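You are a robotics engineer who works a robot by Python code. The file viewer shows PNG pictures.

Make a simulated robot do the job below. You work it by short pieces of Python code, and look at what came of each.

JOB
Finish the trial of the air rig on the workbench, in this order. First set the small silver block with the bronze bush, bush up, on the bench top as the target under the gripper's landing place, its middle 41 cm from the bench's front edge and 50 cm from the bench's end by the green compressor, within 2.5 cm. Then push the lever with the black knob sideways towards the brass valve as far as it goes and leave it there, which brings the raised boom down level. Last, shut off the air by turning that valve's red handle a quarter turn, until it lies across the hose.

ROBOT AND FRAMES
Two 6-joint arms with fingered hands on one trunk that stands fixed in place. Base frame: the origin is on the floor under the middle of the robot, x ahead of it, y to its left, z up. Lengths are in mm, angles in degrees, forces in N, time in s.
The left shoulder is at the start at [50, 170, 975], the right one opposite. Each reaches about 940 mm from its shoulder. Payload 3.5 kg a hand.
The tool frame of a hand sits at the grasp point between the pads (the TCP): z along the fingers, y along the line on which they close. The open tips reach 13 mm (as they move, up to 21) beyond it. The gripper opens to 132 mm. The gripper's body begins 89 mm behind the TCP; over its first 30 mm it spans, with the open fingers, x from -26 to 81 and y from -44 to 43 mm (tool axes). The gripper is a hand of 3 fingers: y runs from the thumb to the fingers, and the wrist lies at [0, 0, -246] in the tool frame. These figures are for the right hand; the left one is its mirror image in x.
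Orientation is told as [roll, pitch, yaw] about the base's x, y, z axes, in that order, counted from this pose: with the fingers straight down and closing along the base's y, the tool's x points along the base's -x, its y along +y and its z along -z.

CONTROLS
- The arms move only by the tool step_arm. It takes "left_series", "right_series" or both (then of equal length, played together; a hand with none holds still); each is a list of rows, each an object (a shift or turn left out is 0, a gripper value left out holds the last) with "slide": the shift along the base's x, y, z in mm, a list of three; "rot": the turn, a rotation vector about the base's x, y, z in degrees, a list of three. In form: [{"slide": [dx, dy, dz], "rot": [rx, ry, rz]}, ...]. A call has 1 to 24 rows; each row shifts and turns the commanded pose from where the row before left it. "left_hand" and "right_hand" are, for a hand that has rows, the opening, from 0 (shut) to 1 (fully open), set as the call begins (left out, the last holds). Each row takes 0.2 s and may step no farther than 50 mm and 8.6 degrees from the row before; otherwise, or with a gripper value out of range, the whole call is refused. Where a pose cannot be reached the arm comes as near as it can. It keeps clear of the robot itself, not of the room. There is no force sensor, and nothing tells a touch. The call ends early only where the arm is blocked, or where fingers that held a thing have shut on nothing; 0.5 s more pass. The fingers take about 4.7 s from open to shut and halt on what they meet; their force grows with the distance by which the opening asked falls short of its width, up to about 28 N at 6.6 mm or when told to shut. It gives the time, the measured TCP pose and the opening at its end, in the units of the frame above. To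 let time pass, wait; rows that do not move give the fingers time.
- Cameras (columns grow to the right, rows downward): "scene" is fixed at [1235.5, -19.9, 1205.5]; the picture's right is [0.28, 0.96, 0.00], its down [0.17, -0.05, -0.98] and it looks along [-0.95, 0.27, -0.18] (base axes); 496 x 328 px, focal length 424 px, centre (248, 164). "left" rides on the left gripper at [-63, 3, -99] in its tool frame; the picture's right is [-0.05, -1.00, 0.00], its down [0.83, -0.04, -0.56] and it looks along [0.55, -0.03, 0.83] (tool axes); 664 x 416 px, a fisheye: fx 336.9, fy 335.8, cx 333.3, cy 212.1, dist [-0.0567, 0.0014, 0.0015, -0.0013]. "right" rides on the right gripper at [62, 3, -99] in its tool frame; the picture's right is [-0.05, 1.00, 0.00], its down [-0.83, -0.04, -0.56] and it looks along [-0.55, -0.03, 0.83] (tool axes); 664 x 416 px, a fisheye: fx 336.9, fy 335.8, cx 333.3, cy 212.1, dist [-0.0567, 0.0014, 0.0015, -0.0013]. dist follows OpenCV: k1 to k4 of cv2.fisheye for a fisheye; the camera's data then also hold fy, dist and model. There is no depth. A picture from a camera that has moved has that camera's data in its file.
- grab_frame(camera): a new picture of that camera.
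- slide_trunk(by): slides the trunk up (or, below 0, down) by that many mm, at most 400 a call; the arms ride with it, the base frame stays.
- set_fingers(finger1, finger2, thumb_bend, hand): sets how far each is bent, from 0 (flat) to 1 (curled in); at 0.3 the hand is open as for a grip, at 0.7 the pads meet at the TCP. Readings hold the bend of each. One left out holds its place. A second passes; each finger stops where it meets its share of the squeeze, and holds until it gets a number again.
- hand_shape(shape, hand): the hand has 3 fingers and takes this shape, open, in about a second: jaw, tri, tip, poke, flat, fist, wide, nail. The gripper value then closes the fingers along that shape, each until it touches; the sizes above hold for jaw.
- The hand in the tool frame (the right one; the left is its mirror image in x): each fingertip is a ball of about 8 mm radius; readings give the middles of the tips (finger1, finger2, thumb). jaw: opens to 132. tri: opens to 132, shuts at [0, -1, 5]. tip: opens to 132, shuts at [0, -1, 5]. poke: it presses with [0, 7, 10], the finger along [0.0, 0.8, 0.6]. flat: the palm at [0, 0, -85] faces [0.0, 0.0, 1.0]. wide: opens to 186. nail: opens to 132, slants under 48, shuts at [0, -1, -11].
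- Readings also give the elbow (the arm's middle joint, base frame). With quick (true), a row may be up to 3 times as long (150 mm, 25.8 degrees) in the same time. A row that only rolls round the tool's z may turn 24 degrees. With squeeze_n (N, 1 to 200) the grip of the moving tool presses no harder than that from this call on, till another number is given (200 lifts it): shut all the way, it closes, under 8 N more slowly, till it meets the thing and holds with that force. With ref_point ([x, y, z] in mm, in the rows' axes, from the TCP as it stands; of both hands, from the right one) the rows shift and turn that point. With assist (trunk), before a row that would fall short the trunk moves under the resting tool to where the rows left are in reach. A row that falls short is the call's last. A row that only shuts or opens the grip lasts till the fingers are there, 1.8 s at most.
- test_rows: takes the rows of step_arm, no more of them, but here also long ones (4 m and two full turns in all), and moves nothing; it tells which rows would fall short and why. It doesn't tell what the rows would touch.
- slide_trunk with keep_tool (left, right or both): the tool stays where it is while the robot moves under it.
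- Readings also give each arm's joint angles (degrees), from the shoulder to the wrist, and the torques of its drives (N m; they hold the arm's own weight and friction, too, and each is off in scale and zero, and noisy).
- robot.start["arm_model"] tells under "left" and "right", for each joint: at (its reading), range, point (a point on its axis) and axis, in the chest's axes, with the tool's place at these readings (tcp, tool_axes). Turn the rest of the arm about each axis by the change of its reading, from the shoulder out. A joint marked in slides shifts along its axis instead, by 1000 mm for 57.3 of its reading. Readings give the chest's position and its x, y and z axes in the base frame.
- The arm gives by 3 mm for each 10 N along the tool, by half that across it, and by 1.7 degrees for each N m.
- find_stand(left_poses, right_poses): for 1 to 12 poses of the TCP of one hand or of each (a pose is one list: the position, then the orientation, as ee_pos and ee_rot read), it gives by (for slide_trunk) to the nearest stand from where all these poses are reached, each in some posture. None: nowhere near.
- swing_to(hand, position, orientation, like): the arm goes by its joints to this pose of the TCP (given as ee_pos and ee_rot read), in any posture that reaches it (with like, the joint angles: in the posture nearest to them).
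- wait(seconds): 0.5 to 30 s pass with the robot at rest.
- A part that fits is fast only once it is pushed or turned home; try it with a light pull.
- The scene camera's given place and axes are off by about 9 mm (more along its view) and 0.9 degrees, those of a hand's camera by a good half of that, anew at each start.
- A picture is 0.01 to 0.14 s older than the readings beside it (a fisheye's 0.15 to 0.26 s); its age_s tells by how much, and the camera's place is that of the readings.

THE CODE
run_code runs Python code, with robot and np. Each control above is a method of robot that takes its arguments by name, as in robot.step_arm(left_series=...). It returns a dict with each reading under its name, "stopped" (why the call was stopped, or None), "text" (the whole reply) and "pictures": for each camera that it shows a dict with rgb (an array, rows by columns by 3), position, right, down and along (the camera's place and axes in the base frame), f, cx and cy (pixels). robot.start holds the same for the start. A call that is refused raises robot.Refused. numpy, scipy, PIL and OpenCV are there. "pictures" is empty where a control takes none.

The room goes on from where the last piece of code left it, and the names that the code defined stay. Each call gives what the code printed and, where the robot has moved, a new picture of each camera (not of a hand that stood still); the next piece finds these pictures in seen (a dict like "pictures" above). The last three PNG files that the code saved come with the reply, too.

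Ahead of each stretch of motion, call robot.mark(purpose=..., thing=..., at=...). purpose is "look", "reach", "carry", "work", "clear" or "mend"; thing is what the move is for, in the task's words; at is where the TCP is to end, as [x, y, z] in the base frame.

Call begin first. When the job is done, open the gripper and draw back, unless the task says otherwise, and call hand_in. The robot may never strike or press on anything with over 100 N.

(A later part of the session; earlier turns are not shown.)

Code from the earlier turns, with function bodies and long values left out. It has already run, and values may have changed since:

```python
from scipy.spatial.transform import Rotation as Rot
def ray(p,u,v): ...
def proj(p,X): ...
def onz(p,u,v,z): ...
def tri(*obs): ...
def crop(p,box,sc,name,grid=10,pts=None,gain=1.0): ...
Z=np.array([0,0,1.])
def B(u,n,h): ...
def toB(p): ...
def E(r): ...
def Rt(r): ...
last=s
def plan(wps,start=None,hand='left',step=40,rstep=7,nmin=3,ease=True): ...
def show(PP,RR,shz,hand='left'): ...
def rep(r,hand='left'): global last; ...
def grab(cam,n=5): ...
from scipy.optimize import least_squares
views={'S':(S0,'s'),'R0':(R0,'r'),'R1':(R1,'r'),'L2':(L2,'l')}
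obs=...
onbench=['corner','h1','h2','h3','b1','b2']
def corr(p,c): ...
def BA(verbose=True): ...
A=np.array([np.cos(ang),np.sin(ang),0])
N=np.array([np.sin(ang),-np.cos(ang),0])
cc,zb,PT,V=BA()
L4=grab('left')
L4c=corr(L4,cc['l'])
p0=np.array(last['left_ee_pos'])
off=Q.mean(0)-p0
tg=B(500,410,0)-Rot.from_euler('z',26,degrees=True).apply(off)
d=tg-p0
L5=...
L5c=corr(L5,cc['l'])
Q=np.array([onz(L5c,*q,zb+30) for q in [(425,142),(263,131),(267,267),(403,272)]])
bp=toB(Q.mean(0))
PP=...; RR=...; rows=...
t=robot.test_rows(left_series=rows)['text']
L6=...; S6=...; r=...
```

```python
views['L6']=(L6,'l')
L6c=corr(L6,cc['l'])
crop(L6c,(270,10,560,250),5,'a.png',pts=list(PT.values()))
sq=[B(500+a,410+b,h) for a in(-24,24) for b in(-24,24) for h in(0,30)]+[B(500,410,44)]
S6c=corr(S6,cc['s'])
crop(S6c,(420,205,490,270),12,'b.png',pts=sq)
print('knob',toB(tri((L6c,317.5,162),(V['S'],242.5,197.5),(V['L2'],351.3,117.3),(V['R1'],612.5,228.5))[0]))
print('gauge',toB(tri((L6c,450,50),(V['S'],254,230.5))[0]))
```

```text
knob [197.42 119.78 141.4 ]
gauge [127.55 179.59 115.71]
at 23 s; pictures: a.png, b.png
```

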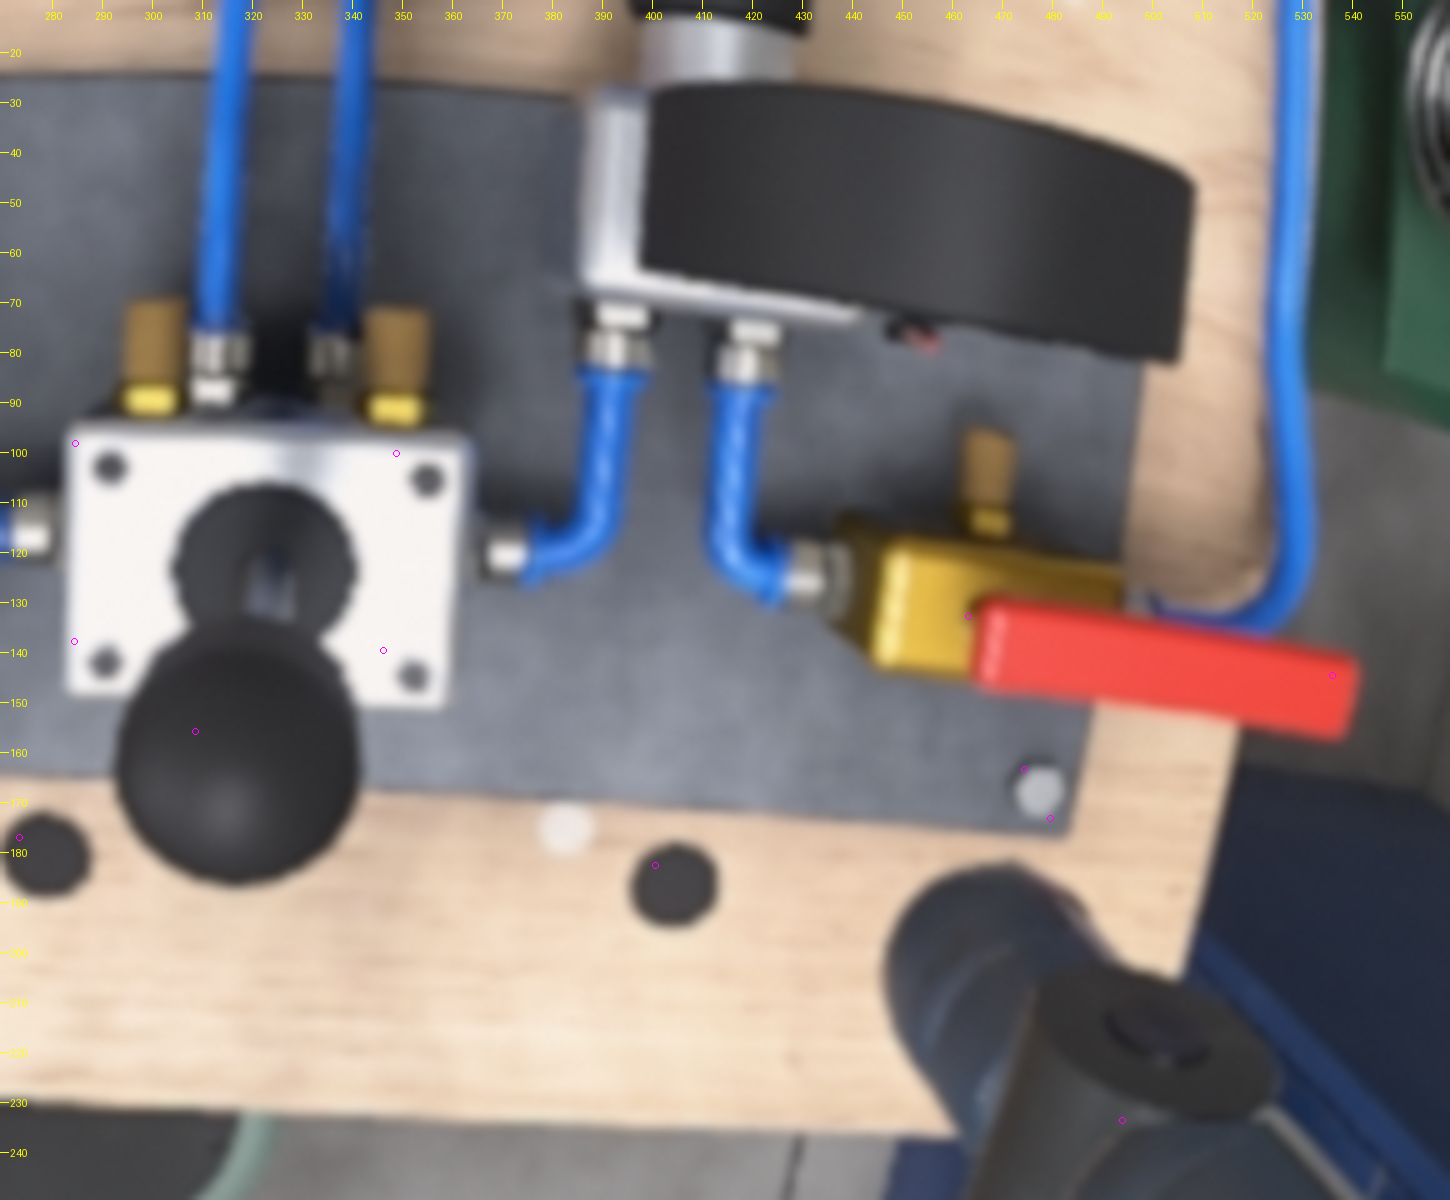

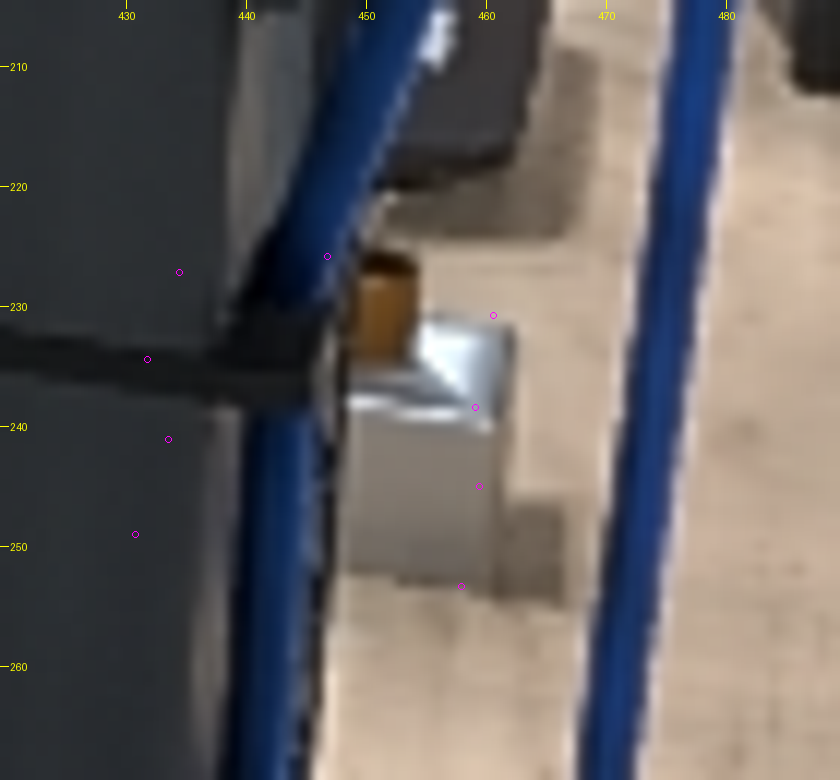

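```python
for k,uv in dict(kBL=(291.7,103),kBR=(355,105.5),kFL=(290.5,142),kFR=(352.3,144.7),h1=(404.3,186.3),h2=(279,180.5),bFR=(477.3,167.7),pFR=(483.5,177),knob=(317,161.5),htip=(539,149.5),hroot=(467,138.7)).items(): obs[k]['L6']=uv
import inspect
def BA(verbose=True):
    names=list(obs)
    X0=np.array([tri(*[(views[v][0],*uv) for v,uv in obs[n].items()])[0] for n in names])
    vn=list(views)
    def un(x): return {'s':x[:6],'r':x[6:12],'l':x[12:18]},x[18],x[19:19+6*len(vn)].reshape(-1,6),x[19+6*len(vn):].reshape(-1,3)
    def f(x):
        c,zb,e,X=un(x); V={v:corr(p,c[k]+e[i]) for i,(v,(p,k)) in enumerate(views.items())}
        res=[]
        for n,P in zip(names,X):
            for v,uv in obs[n].items(): res+=list((proj(V[v],P)-uv)/0.5)
            if n in onbench: res.append((P[2]-zb)/0.5)
        res+=list(c['s']/[6,6,9,.55,.55,.55])+list(c['r']/[3,3,4,.35,.35,.35])+list(c['l']/[3,3,4,.35,.35,.35])+list((e/[1.2,1.2,1.2,.15,.15,.15]).ravel())
        return np.array(res)
    o=least_squares(f,np.r_[np.zeros(18),875,np.zeros(6*len(vn)),X0.ravel()],loss='soft_l1',f_scale=2)
    c,zb,e,X=un(o.x); print('cost',o.cost,'zb',zb,c); print(dict(zip(vn,e.round(2).tolist())))
    V={v:corr(p,c[k]+e[i]) for i,(v,(p,k)) in enumerate(views.items())}
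    if verbose:
        for n,P in zip(names,X): print(n,P.round(1),toB(P).round(1),[round(float(np.linalg.norm(proj(V[v],P)-uv)),1) for v,uv in obs[n].items()])
    return c,zb,dict(zip(names,X)),V
cc,zb,PT,V=BA()
L6c=corr(L6,cc['l'])
print('knob by L6 only',toB(onz(L6c,317,161.5,PT['knob'][2])),'tcp',toB(last['left_ee_pos']))
def tips(r): return [np.array(r['left_ee_pos'])+Rt(r['left_ee_rot'])@np.array(t) for t in r['left_fingertips']]
crop(L6c,(130,100,560,300),3,'a.png',grid=20,pts=tips(last))
crop(corr(S6,cc['s']),(200,130,290,220),9,'b.png',pts=tips(last)+[PT['knob']],gain=1.5)
```

```text
cost 26.60589532761232 zb 879.0056653086433 {'s': array([-2.6 ,  1.74,  5.69, -0.25, -0.5 ,  0.74]), 'r': array([-1.23,  4.33,  1.33, -0.49, -0.14,  0.2 ]), 'l': array([-0.41, -0.67, -0.43, -0.07,  0.34,  0.25])}
{'S': [-0.1, 0.07, 0.1, -0.02, -0.03, 0.05], 'R0': [-0.19, -0.01, 0.09, 0.0, -0.01, 0.01], 'R1': [-0.01, 0.59, 0.03, -0.08, -0.01, 0.03], 'L2': [1.35, 0.5, 1.5, -0.09, 0.13, 0.09], 'L3': [-0.26, 0.11, -0.25, -0.02, 0.02, 0.04], 'L6': [-1.07, -0.74, -1.19, 0.1, -0.09, -0.09]}
corner [630.8 -76.8 878.8] [-3.   1.2 -0.8] [0.4, 0.0, 0.1, 0.2]
h1 [584.4  45.4 879.2] [115.9  55.5  -0.4] [0.4, 0.3, 0.3]
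h2 [499.1 130.2 879.1] [236.2  55.9  -0.5] [0.2, 0.1, 0.2]
h3 [413.1 215.1 878.8] [357.   55.8  -0.8] [0.3, 0.3, 0.4]
bFR [653.   17.5 889.9] [47.5 83.9 10.3] [0.3, 0.0, 0.1, 0.3]
bFL [442.7 227.  889.1] [344.4  85.    9.5] [0.6, 0.6, 0.8]
bBL [516.6 302.8 889.2] [345.1 191.    9.6] [0.4, 0.0, 0.3]
pFR [653.3   1.6 884.2] [36.2 72.8  4.6] [0.5, 0.1, 0.2, 0.4]
pBL [517.3 318.7 882.9] [355.8 202.7   3.3] [0.1, 0.1]
kFR [580.3 122.5 930.6] [173.  107.5  51. ] [0.4, 0.3, 0.2]
kBR [601.5 143.8 930.6] [172.9 137.6  51. ] [0.2, 0.0, 0.1]
kFL [547.8 155.  931.1] [219.  107.8  51.5] [0.1, 0.2, 0.1]
kBL [569.  176.3 931.1] [218.9 137.8  51.5] [0.2, 0.3, 0.3]
yFR [502.3 200.5 930.7] [283.3 108.1  51.1] [0.1, 0.1]
yBR [523.2 221.8 930.6] [283.5 138.   51. ] [0.0, 0.2, 0.2]
yFL [469.4 232.9 930.5] [329.6 108.1  50.9] [0.0, 0.1]
yBL [490.9 254.5 929.9] [329.4 138.5  50.3] [0.0, 0.0]
knob [ 574.3  148.9 1020.2] [195.9 122.  140.6] [0.7, 0.2, 0.5, 0.2]
bush [397.  476.  923.4] [551.9 230.1  43.8] [0.3, 0.3, 0.1]
htip [703.4  20.8 939. ] [ 14.  121.6  59.4] [0.4, 0.5, 0.3, 0.1]
hroot [652.6  71.3 938.1] [ 85.6 121.9  58.5] [0.2, 0.4, 0.4]
b1 [381.5 446.3 878.8] [542.1 198.   -0.8] [0.5, 0.2]
b2 [427.5 461.1 879.4] [519.8 240.8  -0.2] [0.2, 0.7, 0.2]
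t1 [382.1 445.  908.6] [540.8 197.5  29. ] [0.4, 0.2, 0.1]
t2 [427.4 460.9 907.6] [519.7 240.7  28. ] [0.8, 1.1, 0.2]
t3 [412.5 506.7 908.4] [562.5 262.7  28.8] [0.6, 0.5, 0.1]
knob by L6 only [194.54 120.97 140.64] tcp [186.76 120.23 188.7 ]
at 23 s; pictures: a.png, b.png
```

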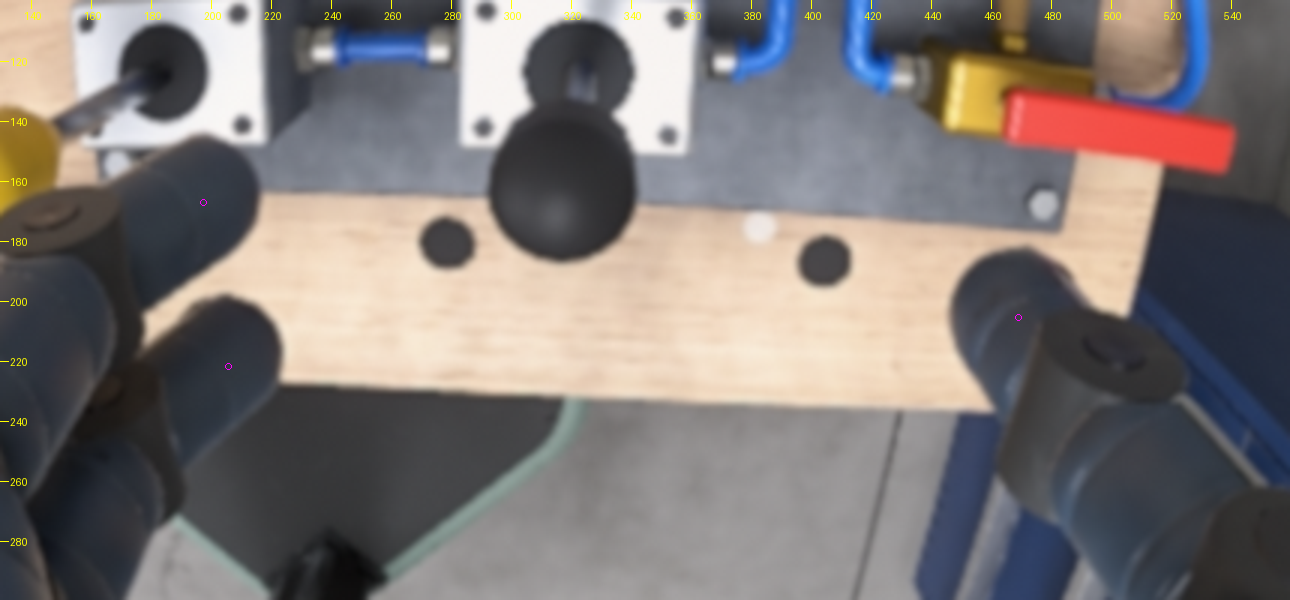

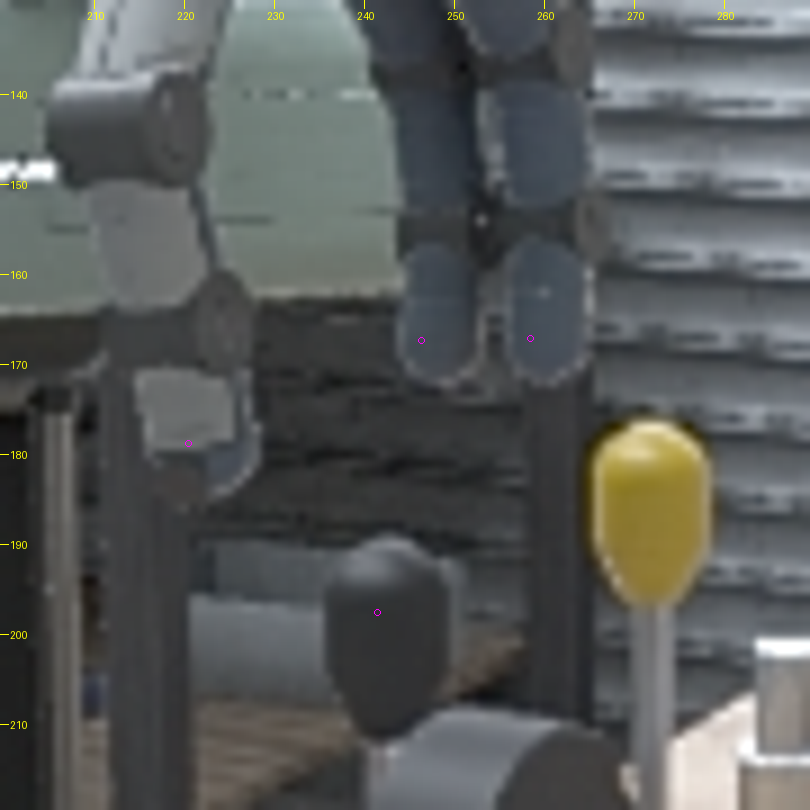

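```python
ro=[0,-7,45.3]
rows,PP,RR=plan([(B(178,121,152),ro),(B(164,121,142),ro),(B(136,121,140),ro)],step=17)
t=robot.test_rows(left_series=rows)['text'];print(t)
robot.mark(purpose='work',thing='lever with the black knob',at=B(120,121,137).round().tolist())
r=robot.step_arm(left_series=rows); rep(r); print(toB(r['left_ee_pos']))
L7=grab('left');S7=grab('scene',1)
crop(corr(L7,cc['l']),(110,20,370,260),4,'a.png',grid=20)
```

```text
every row is in reach
left fingertips at the last pose, as now bent (base frame): [[588.0, 151.0, 1016.0], [571.0, 134.0, 1013.0], [652.0, 71.0, 1015.0]]
stopped None t 24.4
  ee_pos [615.8, 106.9, 1020.0]
  ee_rot [0.1, -6.8, 45.2]
  grip_width 85.3
  bend [0.44, 0.44, 0.44]
  fingertips [[-11.9, 50.6, 5.0], [12.0, 51.6, 5.1], [-0.9, -51.9, 3.9]]
  joint angles [-8.7, 94.8, 0.0, 7.6, -5.5, -90.9, 143.7]
  joint torques [0.01, 15.43, -0.37, 3.36, -0.04, 0.29, 0.16]
  chest [-0.2, -0.4, 1218.9]
[136.84 121.35 140.4 ]
at 25 s; pictures: scene, left, a.png
```

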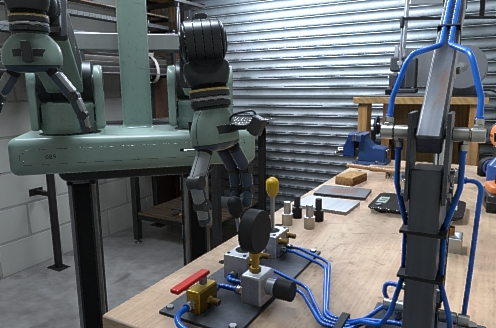

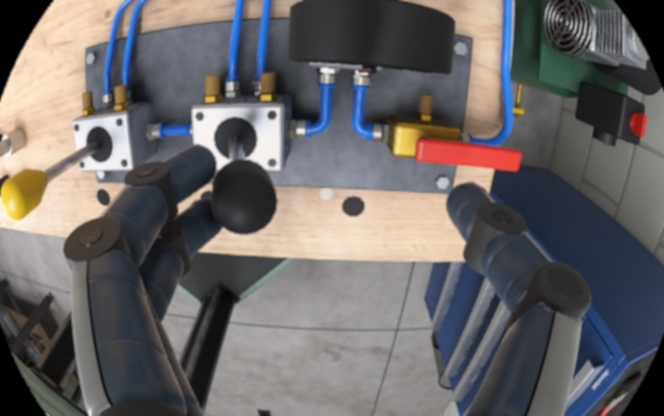

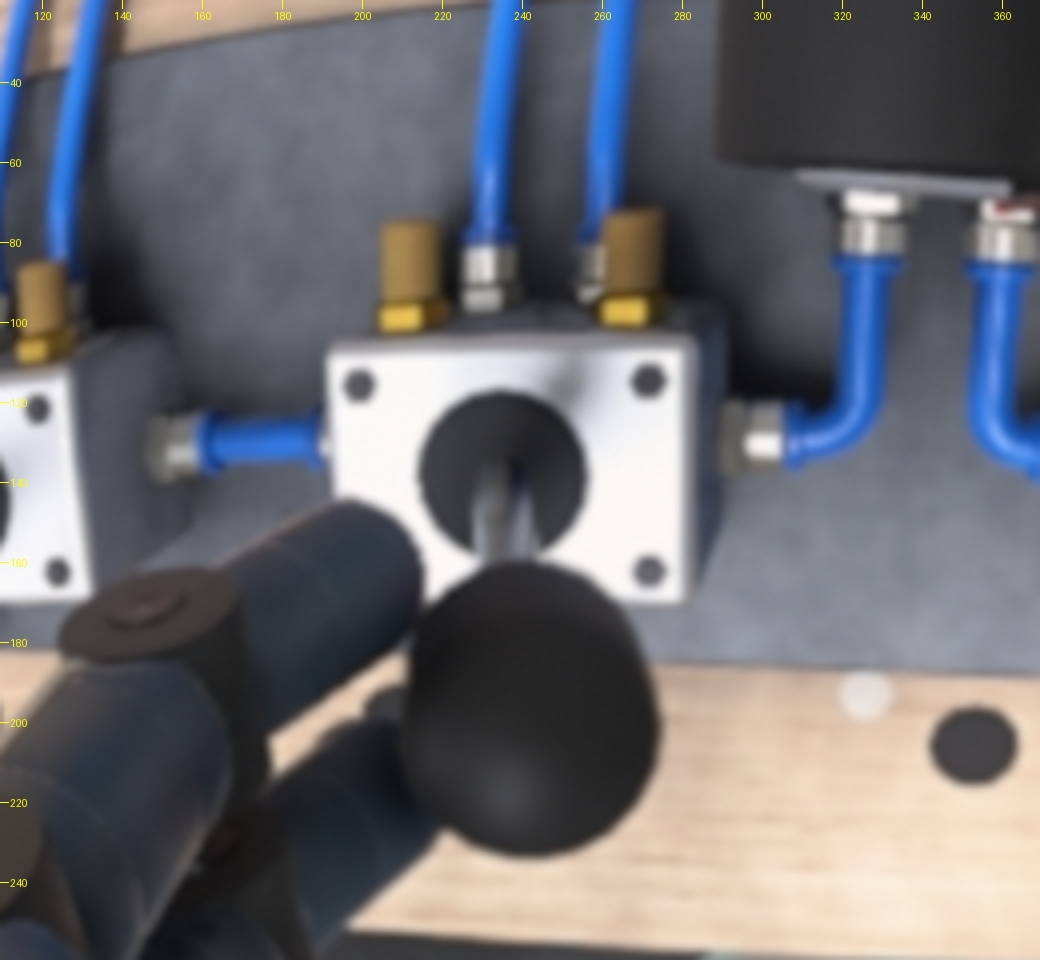

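```python
def give(r): return np.mean([r['left_fingertips'][0][1],r['left_fingertips'][1][1]])-49.85
robot.mark(purpose='work',thing='lever with the black knob',at=B(115,121,136).round().tolist())
d=-14*A-2.5*Z
r=robot.step_arm(left_series=[{'slide':(d/2).tolist()}]*2); rep(r); print(toB(r['left_ee_pos']),give(r))
L8=grab('left');S8=grab('scene',1)
crop(corr(L8,cc['l']),(110,20,370,260),4,'a.png',grid=20)
```

```text
stopped None t 26.2
  ee_pos [623.8, 98.6, 1019.4]
  ee_rot [0.2, -6.8, 45.2]
  grip_width 85.2
  bend [0.44, 0.43, 0.44]
  fingertips [[-11.9, 50.6, 5.0], [12.7, 51.5, 5.4], [-0.9, -51.9, 3.9]]
  joint angles [-9.6, 94.5, 0.0, 8.2, -5.6, -90.7, 144.6]
  joint torques [-0.24, 15.02, -0.38, 4.03, 0.1, 0.45, 0.16]
  chest [-0.3, -0.4, 1218.9]
[125.31 121.07 139.8 ] 1.1999999999999957
at 27 s; pictures: scene, left, a.png
```

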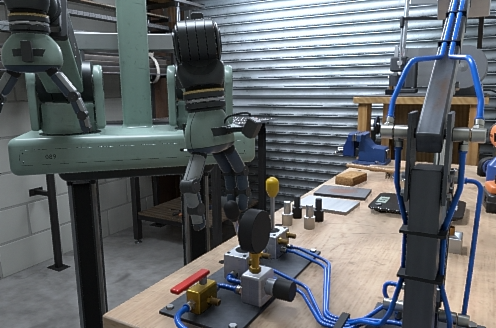

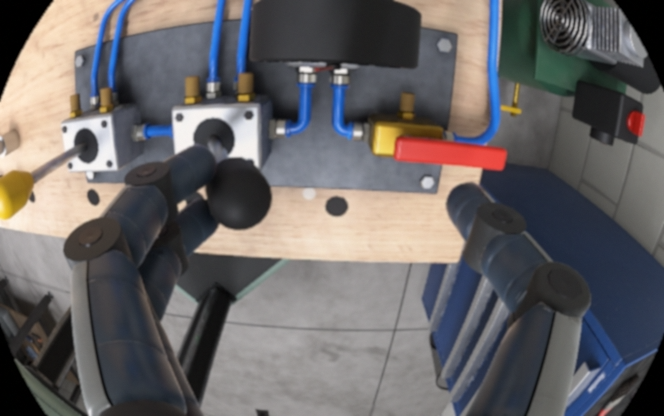

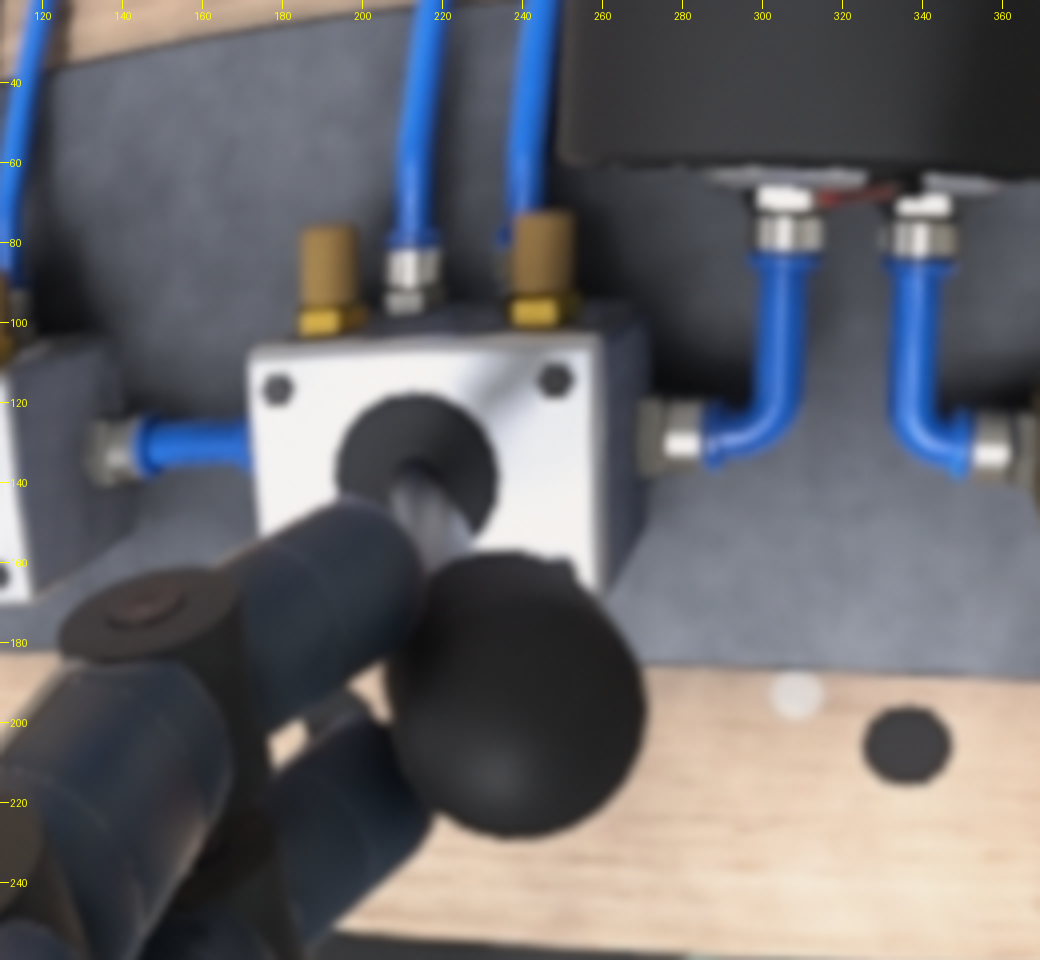

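```python
robot.mark(purpose='work',thing='lever with the black knob',at=B(113,121,132).round().tolist())
d=-11*A-6*Z
r=robot.step_arm(left_series=[{'slide':(d/2).tolist()}]*2); rep(r); print(toB(r['left_ee_pos']),give(r))
L9=grab('left');S9=grab('scene',1)
crop(corr(L9,cc['l']),(110,20,370,260),4,'a.png',grid=20)
```

```text
stopped None t 28.1
  ee_pos [629.2, 92.4, 1014.1]
  ee_rot [0.9, -6.8, 45.2]
  grip_width 91.5
  bend [0.41, 0.4, 0.43]
  fingertips [[-11.7, 56.0, 3.3], [12.0, 56.7, 4.2], [-0.1, -51.1, 3.9]]
  joint angles [-10.3, 94.1, 0.0, 8.8, -6.2, -91.0, 145.3]
  joint torques [-2.88, 13.02, -0.37, 11.31, 2.39, 2.43, 0.13]
  chest [-2.9, 1.4, 1218.2]
[117.11 120.46 134.5 ] 6.5
at 29 s; pictures: scene, left, a.png
```

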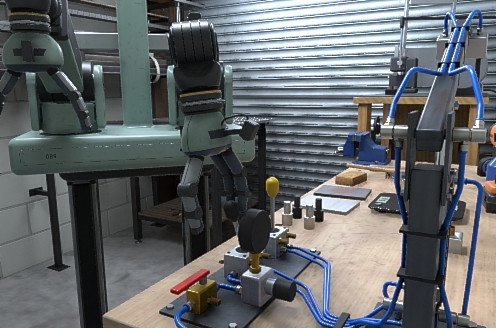

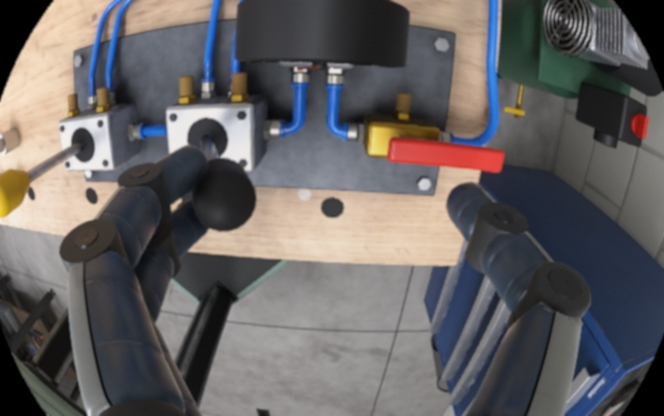

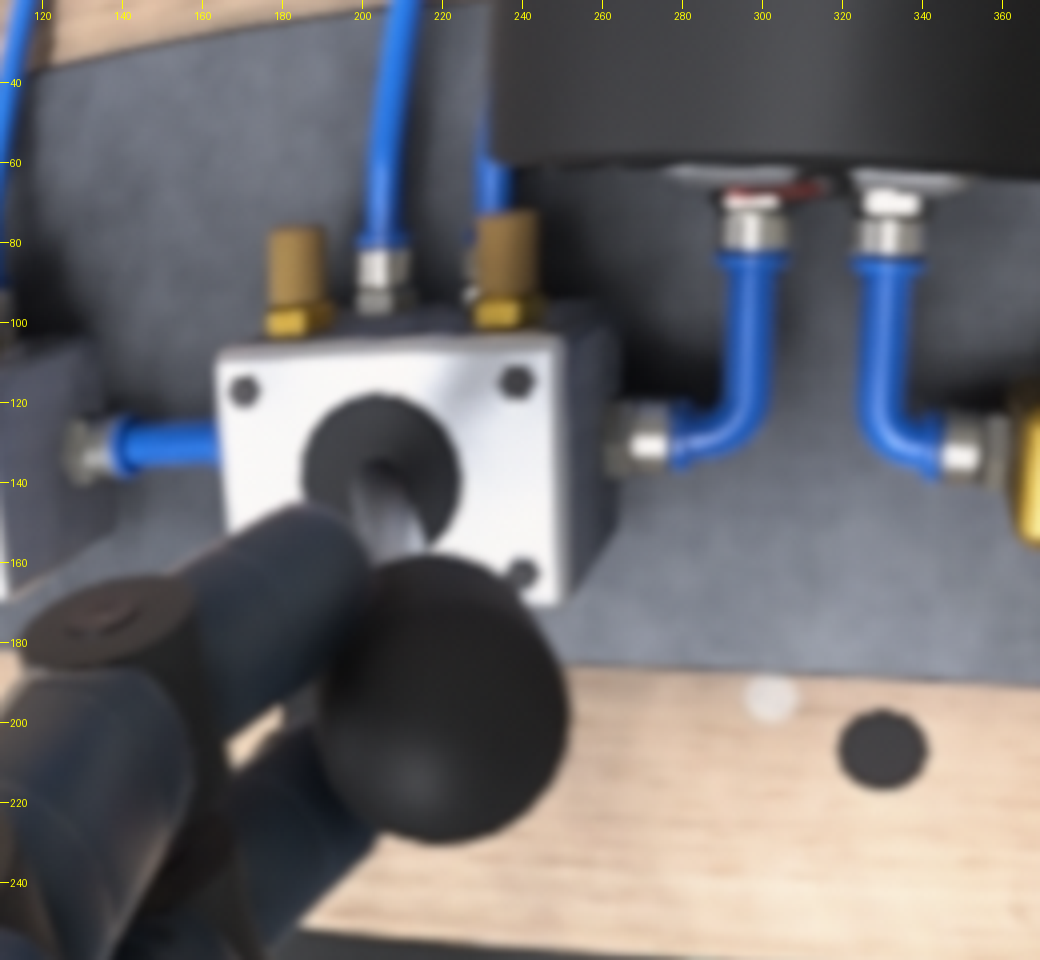

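```python
L7c=corr(L7,cc['l'])
print('brass top far-back',toB(tri((V['S'],214.5,280.5),(V['L6'],447.5,117.5),(V['L2'],440.5,64.5))[0]))
print('brass top near-back',toB(tri((V['S'],199,292),(V['L6'],494,124),(V['L2'],479,54))[0]))
print('handle corners',[toB(onz(V['L6'],*q,938)).round(1) for q in [(466,129),(464,147),(541.5,141.5),(538,157.5)]])
o,d=ray(V['S'],202.3,279); t_=(121.7-toB(o)[1])/(d@N); print('stem',toB(o+t_*d))
rows,PP,RR=plan([(B(134,120,142),[0,-7,45.3]),(B(130,117,185),[0,-6,42]),(B(75,114,178),[0,-3,5]),(B(46,120,130),[0,0,-33]),(B(44,121.5,100),[0,0,-44.7])],step=24,rstep=8)
show(PP,RR,1219)
t=robot.test_rows(left_series=rows)['text'];print(t)
```

```text
brass top far-back [ 95.96 132.13  38.83]
brass top near-back [ 53.69 132.65  40.35]
handle corners [array([ 87.8, 129.1,  58.4]), array([ 87.1, 114.6,  58.4]), array([ 12.2, 128.8,  58.4]), array([ 12.5, 114.2,  58.4])]
stem [ 77.92 121.7   47.  ]
[ 629.   92. 1014.] [ 1. -7. 45.] bench [117. 120. 134.] wrist [ 611.   69. 1258.] r 572
[ 620.  101. 1017.] [ 0. -7. 45.] bench [129. 120. 138.] wrist [ 600.   79. 1262.] r 559
[ 617.  103. 1033.] [ 0. -7. 45.] bench [134. 120. 153.] wrist [ 596.   83. 1277.] r 556
[ 617.  101. 1058.] [ 0. -6. 43.] bench [132. 118. 179.] wrist [ 598.   82. 1303.] r 561
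[ 618.   97. 1065.] [ 0. -6. 41.] bench [128. 116. 185.] wrist [ 600.   81. 1309.] r 564
[ 623.   91. 1064.] [ 0. -5. 36.] bench [120. 115. 184.] wrist [ 605.   78. 1309.] r 569
[ 630.   82. 1063.] [ 0. -5. 29.] bench [109. 114. 183.] wrist [ 612.   72. 1308.] r 578
[ 639.   73. 1062.] [ 0. -4. 21.] bench [ 97. 113. 182.] wrist [ 622.   67. 1307.] r 588
[ 647.   65. 1060.] [ 0. -4. 13.] bench [ 85. 113. 180.] wrist [ 632.   61. 1305.] r 599
[ 654.   59. 1058.] [ 0. -3.  6.] bench [ 76. 114. 178.] wrist [ 641.   57. 1303.] r 608
[ 659.   54. 1054.] [ 0. -2. -1.] bench [ 69. 115. 175.] wrist [ 649.   55. 1300.] r 615
[ 665.   51. 1048.] [ 0. -2. -8.] bench [ 62. 116. 169.] wrist [ 657.   52. 1294.] r 623
[ 670.   47. 1040.] [  0.  -1. -15.] bench [ 57. 117. 160.] wrist [ 665.   48. 1286.] r 631
[ 674.   44. 1030.] [  0.  -0. -21.] bench [ 51. 118. 150.] wrist [ 672.   45. 1276.] r 637
[ 678.   43. 1019.] [  0.  -0. -28.] bench [ 48. 119. 139.] wrist [ 677.   43. 1265.] r 642
[ 680.   42. 1006.] [  0.   0. -35.] bench [ 46. 120. 127.] wrist [ 680.   42. 1252.] r 644
[681.  42. 989.] [  0.   0. -41.] bench [ 44. 121. 110.] wrist [ 681.   42. 1235.] r 645
[682.  42. 980.] [  0.   0. -45.] bench [ 44. 122. 100.] wrist [ 682.   42. 1226.] r 645
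every row is in reach
left fingertips at the last pose, as now bent (base frame): [[729.0, 65.0, 971.0], [713.0, 84.0, 971.0], [649.0, 1.0, 973.0]]
at 31 s; pictures: scene, left
```

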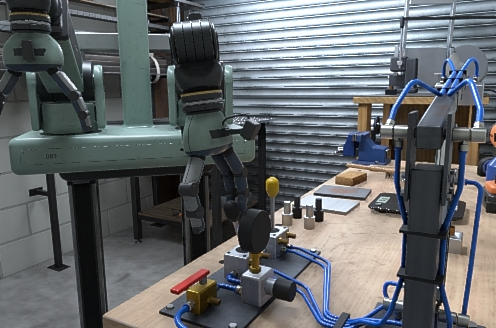

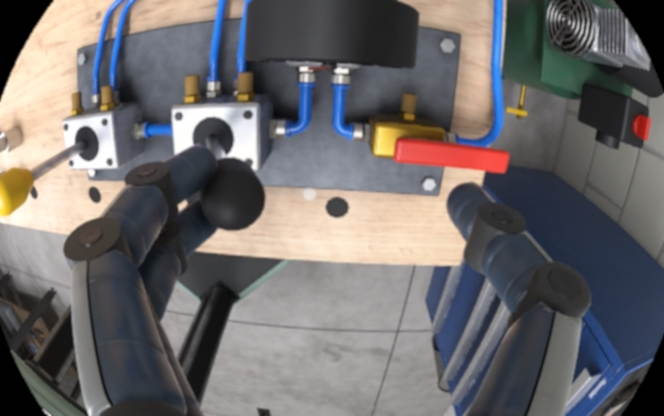

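```python
g=robot.grab_frame(camera='left'); print(g['text'][:600])
if 'left_ee_pos' in g: last=g
rows,PP,RR=plan([(B(135,120.5,143),[0,-7,45.3]),(B(130,118,183),[0,-6,42])],step=22)
robot.mark(purpose='clear',thing='lever with the black knob',at=PP[-1].round().tolist())
r=robot.step_arm(left_series=rows); rep(r); print(toB(r['left_ee_pos']))
L10=robot.grab_frame(camera='left')['pictures']['left']
if r['stopped'] is None:
    rows,PP,RR=plan([(B(75,114,176),[0,-3,5]),(B(46,120,130),[0,0,-33]),(B(44,121.5,100),[0,0,-44.7])],step=26,rstep=8.2)
    robot.mark(purpose='reach',thing="brass valve's red handle",at=B(44,121.5,60).round().tolist())
    r=robot.step_arm(left_series=rows,left_hand=0.34); rep(r); print(toB(r['left_ee_pos']))
crop(corr(L10,cc['l']),(110,20,550,260),3,'a.png',grid=20)
```

```text
taken
stopped None t 34.0
  ee_pos [622.4, 96.0, 1061.4]
  ee_rot [-1.1, -6.4, 42.1]
  grip_width 82.1
  bend [0.45, 0.45, 0.45]
  fingertips [[-12.3, 49.1, 5.4], [11.5, 49.3, 5.7], [0.1, -51.5, 4.3]]
  joint angles [-9.1, 98.9, 0.0, 8.2, -4.2, -94.1, 140.7]
  joint torques [0.59, 15.08, -0.3, 4.69, -0.04, 0.2, 0.11]
  chest [0.3, 0.8, 1218.3]
[124.48 118.24 181.8 ]
stopped None t 37.1
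  ee_pos [681.0, 41.8, 977.7]
  ee_rot [0.1, 0.3, -44.7]
  grip_width 44.3
  bend [0.57, 0.57, 0.57]
  fingertips [[-11.4, 30.1, 4.9], [12.6, 29.8, 5.6], [-0.3, -31.9, 3.7]]
  joint angles [-11.6, 90.5, 0.0, 12.9, -0.3, -90.7, 56.9]
  joint torques [0.3, 17.6, -0.28, 0.85, 0.1, 0.15, 0.12]
  chest [0.4, 0.7, 1218.3]
[ 44.7  120.89  98.1 ]
at 37 s; pictures: scene, left, a.png
```

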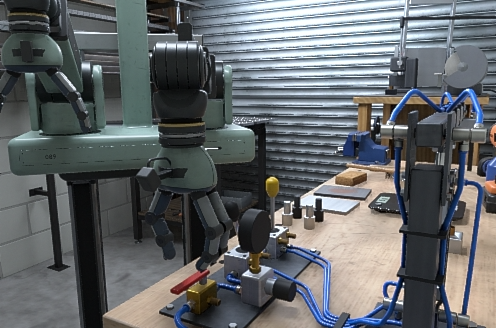

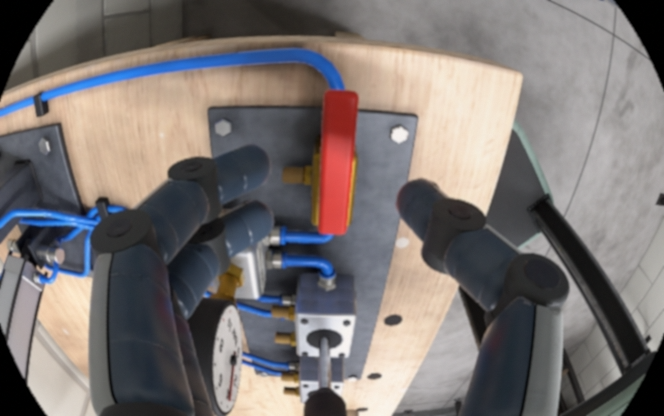

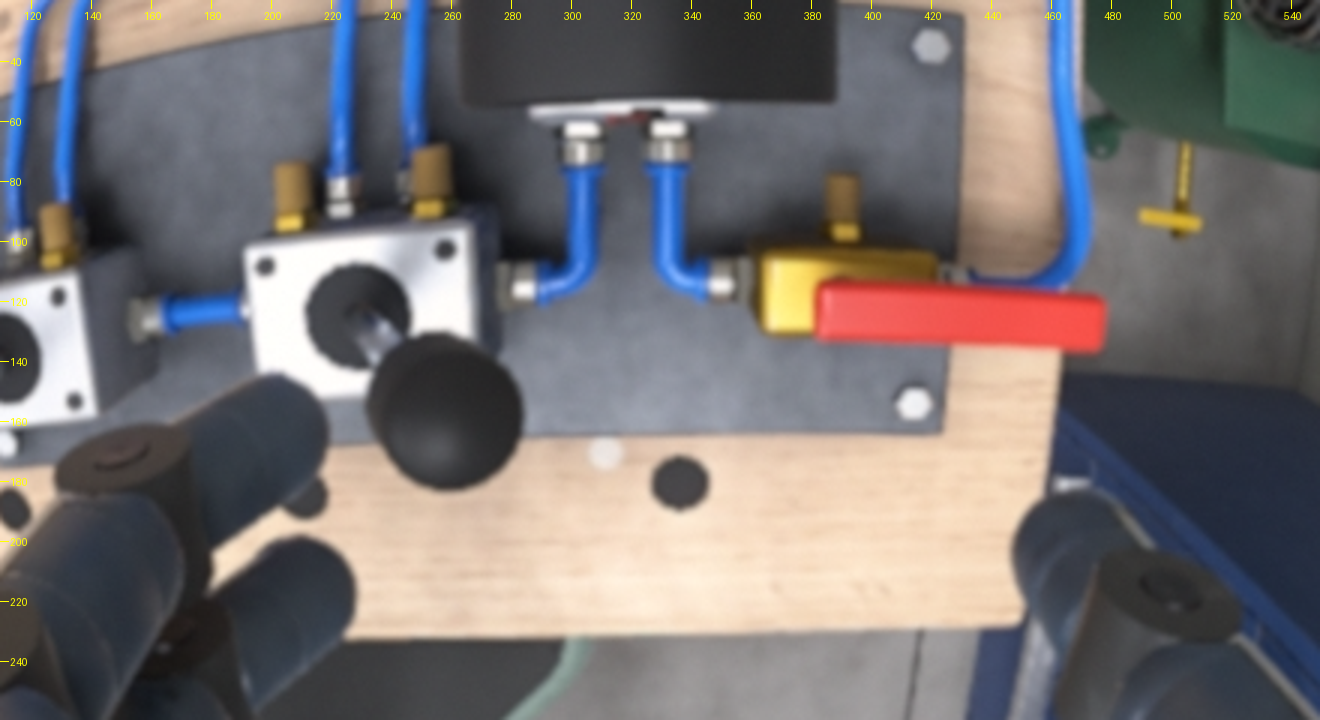

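```python
Sa=grab('scene',4); r=robot.wait(seconds=1.5); last=r; Sb=grab('scene',4); L11=grab('left')
df=np.abs(Sa['rgb'].astype(int)-Sb['rgb'].astype(int)).max(2); print('boom diff',df[60:200,370:496].max(),(df[60:200,370:496]>25).sum(),'elsewhere',df[200:,:300].max())
# lever angle relative to its own valve block
def knobpos(p,scr,kn):
    pc=corr(p,cc['l'])
    def f(e):
        q=corr(pc,e); return np.r_[np.concatenate([(proj(q,PT[k])-uv)/.5 for k,uv in scr.items()]),e/[3,3,3,.4,.4,.4]]
    q=corr(pc,least_squares(f,np.zeros(6)).x)
    o,d=ray(q,*kn); piv=B(196,122,45)
    g=least_squares(lambda a: proj(q,piv+95.6*(np.cos(a[0])*Z-np.sin(a[0])*A)+a[1]*N)-kn,[.3,0]); return np.degrees(g.x[0]),g.x[1]
print('L8',knobpos(L8,dict(kBL=(179,116.7),kBR=(248.3,114.5),h1=(336.5,205.7),bFR=(428,182.5)),(238.7,193)))
print('L9',knobpos(L9,dict(kBL=(170.7,117.3),kBR=(238.7,115),h1=(330,206.5),bFR=(424,184)),(220,194)))
print('L10',knobpos(L10,dict(kBL=(198,108),kBR=(258,102.7),h1=(336.3,180.3),bFR=(414,154)),(258,156.5)))
L11c=corr(L11,cc['l'])
crop(L11c,(200,30,540,260),4,'a.png',grid=20,pts=list(PT.values()))
crop(Sb,(340,60,496,280),5,'b.png',grid=20)
```

```text
boom diff 3 0 elsewhere 55
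L8 (np.float64(23.392827036166803), np.float64(1.4266534372123643))
L9 (np.float64(23.30070948005272), np.float64(2.123141005609415))
L10 (np.float64(22.833969770472777), np.float64(0.993974472974953))
at 39 s; pictures: scene, a.png, b.png
```

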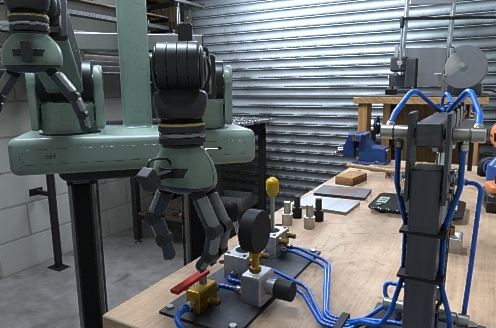

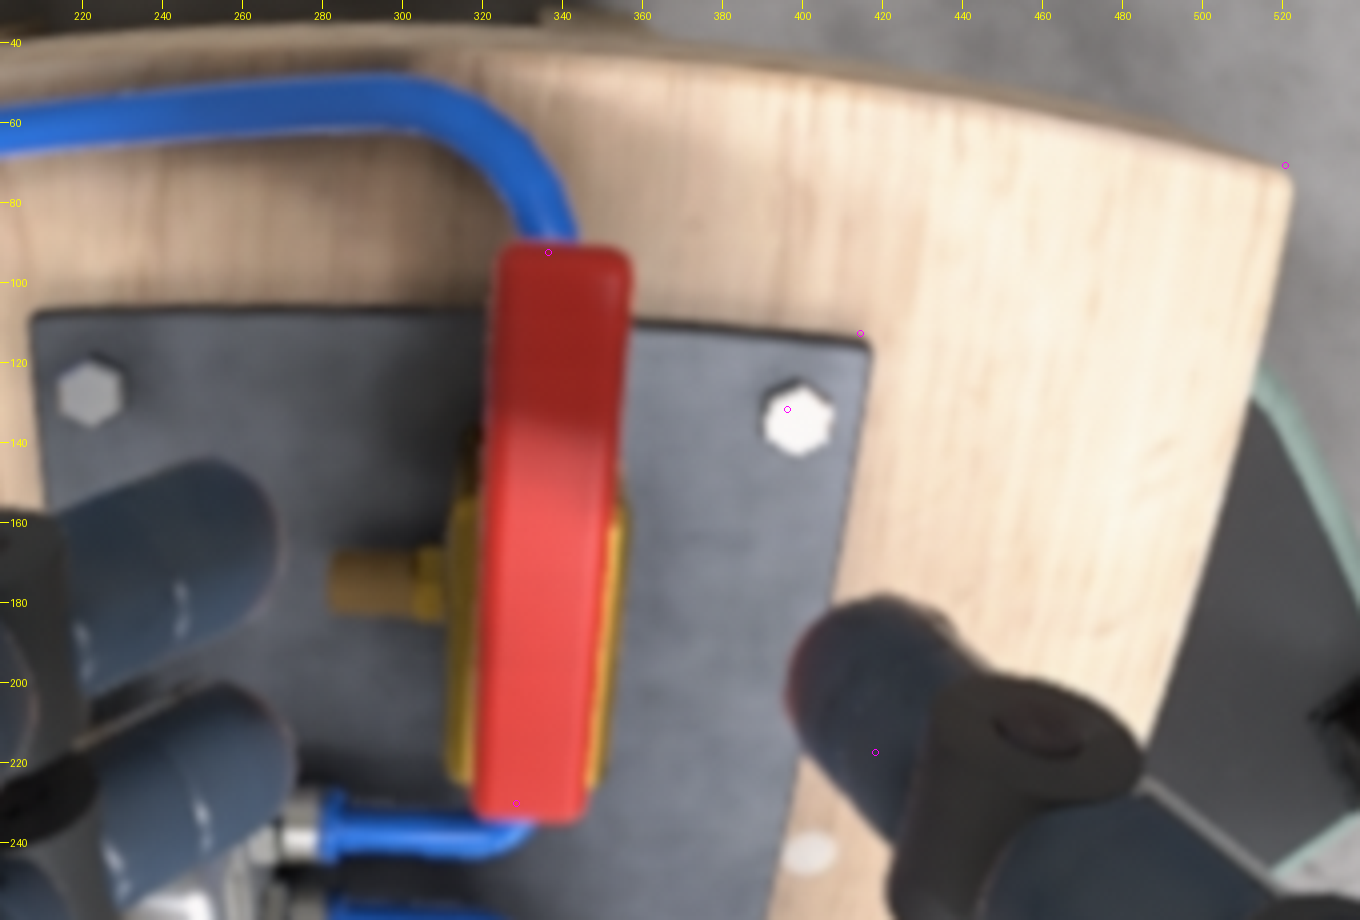

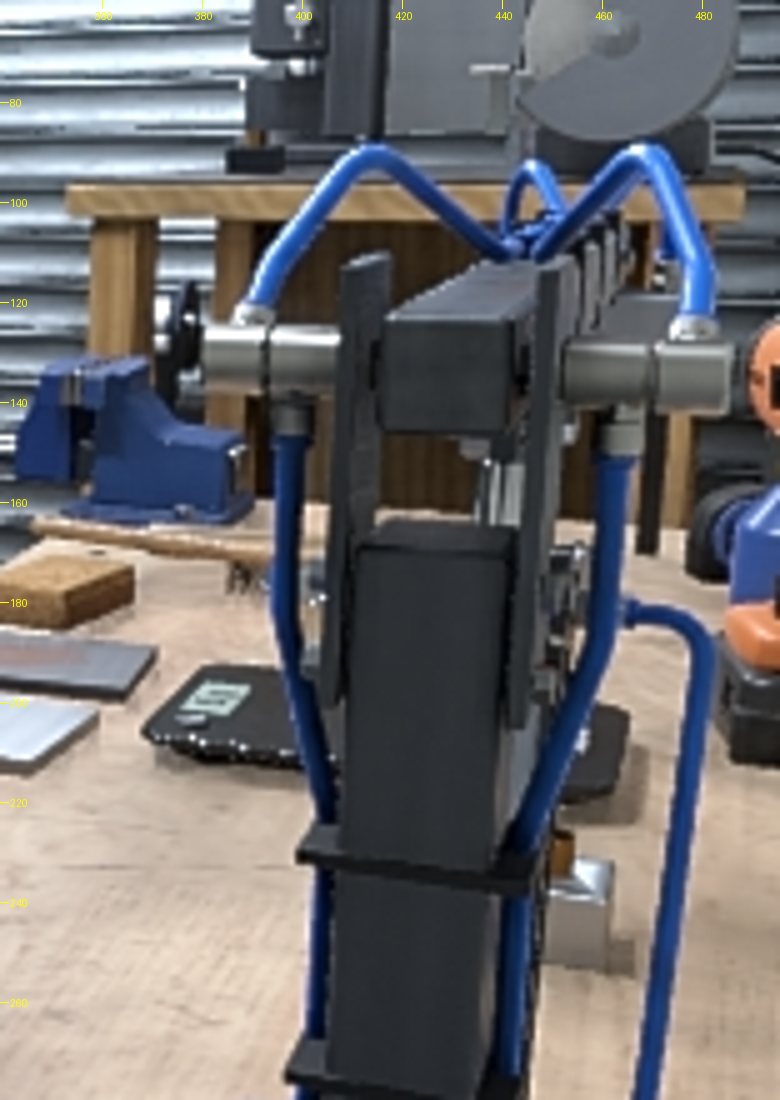

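```python
H=np.array([toB(onz(L11c,*q,938.3)) for q in [(324,93),(357.5,95),(317,235),(345.5,235.5)]]);print(H)
hn=H[:,1].mean(); pu=H[2:,0].mean()-9.5; print(pu,hn)
piv=B(pu,hn,60)
rows,PP,RR=plan([(B(pu-37,hn+0.6,60),[0,0,-44.7])],step=20)
robot.mark(purpose='reach',thing="brass valve's red handle",at=PP[-1].round().tolist())
r=robot.step_arm(left_series=rows); rep(r)
r=robot.step_arm(left_series=[{'slide':[0,0,0]}],left_hand=0.0,squeeze_n=20); rep(r); print(toB(r['left_ee_pos']))
L12=grab('left',2);S12=grab('scene',3)
crop(S12,(150,220,260,328),8,'a.png')
if r['stopped'] is None and 8<r['left_grip_width']<18:
    p=np.array(r['left_ee_pos']); ref=piv-p; ref[2]=0
    robot.mark(purpose='work',thing="brass valve's red handle",at=B(pu,hn-37,60).round().tolist())
    r=robot.step_arm(left_series=[{'rot':[0,0,-5]}]*2,ref_point=ref.tolist()); rep(r); print(toB(r['left_ee_pos']))
```

```text
[[ 14.53 126.86  58.7 ]
 [ 14.65 112.94  58.7 ]
 [ 88.77 127.77  58.7 ]
 [ 88.4  113.    58.7 ]]
79.08458765874772 120.14137061246214
stopped None t 39.8
  ee_pos [683.2, 39.9, 939.7]
  ee_rot [0.1, 0.3, -44.7]
  grip_width 44.3
  bend [0.57, 0.57, 0.57]
  fingertips [[-11.4, 30.1, 4.9], [12.6, 29.8, 5.6], [-0.3, -31.9, 3.7]]
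  joint angles [-11.6, 87.2, 0.0, 13.0, -0.3, -87.3, 57.0]
  joint torques [0.38, 17.64, -0.35, -0.58, 0.04, 0.11, 0.15]
  chest [0.4, 0.7, 1218.3]
stopped None t 41.7
  ee_pos [681.4, 39.7, 940.6]
  ee_rot [0.2, 0.3, -44.7]
  grip_width 11.8
  bend [0.68, 0.68, 0.66]
  fingertips [[-12.3, 12.7, 4.9], [12.0, 12.3, 4.8], [-0.3, -15.1, 3.8]]
  joint angles [-11.7, 87.2, 0.0, 13.0, -0.3, -87.4, 57.0]
  joint torques [1.46, 19.38, -0.45, 0.76, -0.53, 0.42, 0.15]
  chest [0.3, 0.6, 1218.2]
[ 42.94 119.68  61.  ]
stopped None t 42.7
  ee_pos [678.8, 36.2, 939.5]
  ee_rot [0.3, 0.0, -54.4]
  grip_width 12.3
  bend [0.68, 0.68, 0.66]
  fingertips [[-12.3, 12.7, 4.9], [12.4, 12.1, 3.7], [0.2, -13.8, 3.9]]
  joint angles [-12.1, 87.1, 0.0, 12.7, -0.3, -86.8, 47.6]
  joint torques [-0.68, 17.8, -0.35, -2.34, 0.4, -0.35, 0.08]
  chest [0.7, 0.8, 1218.3]
[ 42.33 115.36  59.9 ]
at 43 s; pictures: scene, left, a.png
```

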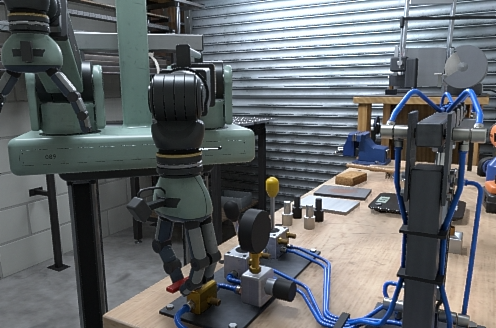

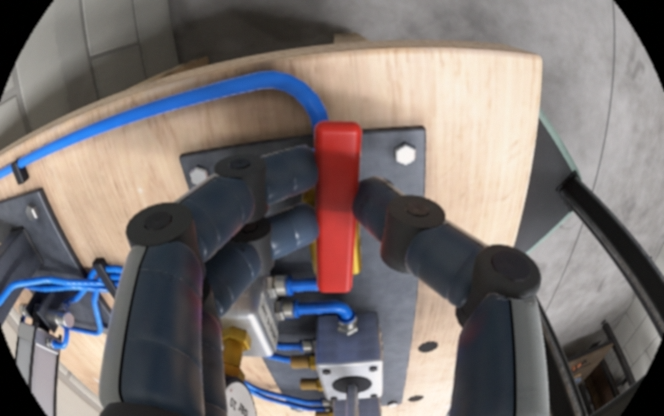

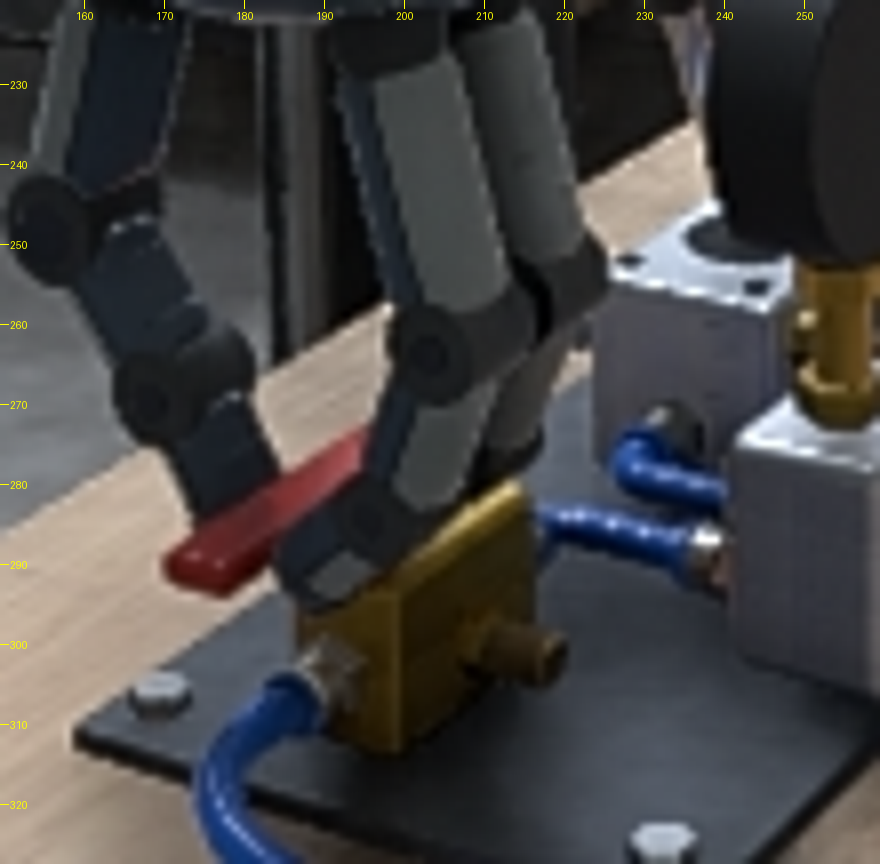

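```python
ref=37*(np.cos(np.radians(10))*A+np.sin(np.radians(10))*N)-0.6*N
robot.mark(purpose='work',thing="brass valve's red handle",at=B(pu,hn-37,60).round().tolist())
rows=[{'rot':[0,0,-a]} for a in [5,7.5,7.5,7.5,7.5,7.5,7.5,7.5,7.5,7,5.5,3.5]]
r=robot.step_arm(left_series=rows,ref_point=ref.tolist()); rep(r); print(toB(r['left_ee_pos']))
L13=grab('left',3);S13=grab('scene',3); L13c=corr(L13,cc['l'])
crop(L13c,(200,100,480,330),4,'a.png',grid=20)
crop(S13,(110,170,290,328),6,'b.png')
```

```text
stopped None t 45.6
  ee_pos [630.4, 40.6, 938.8]
  ee_rot [0.3, -0.1, -135.9]
  grip_width 12.2
  bend [0.67, 0.68, 0.66]
  fingertips [[-11.1, 12.4, 5.3], [12.4, 12.1, 3.7], [0.1, -14.1, 3.6]]
  joint angles [-12.6, 86.9, 0.0, 10.0, 0.3, -86.7, -33.3]
  joint torques [0.81, 15.75, -0.34, -3.48, -0.26, -0.76, 0.08]
  chest [0.6, 0.5, 1218.3]
[79.84 84.47 59.2 ]
at 46 s; pictures: scene, left, a.png, b.png
```

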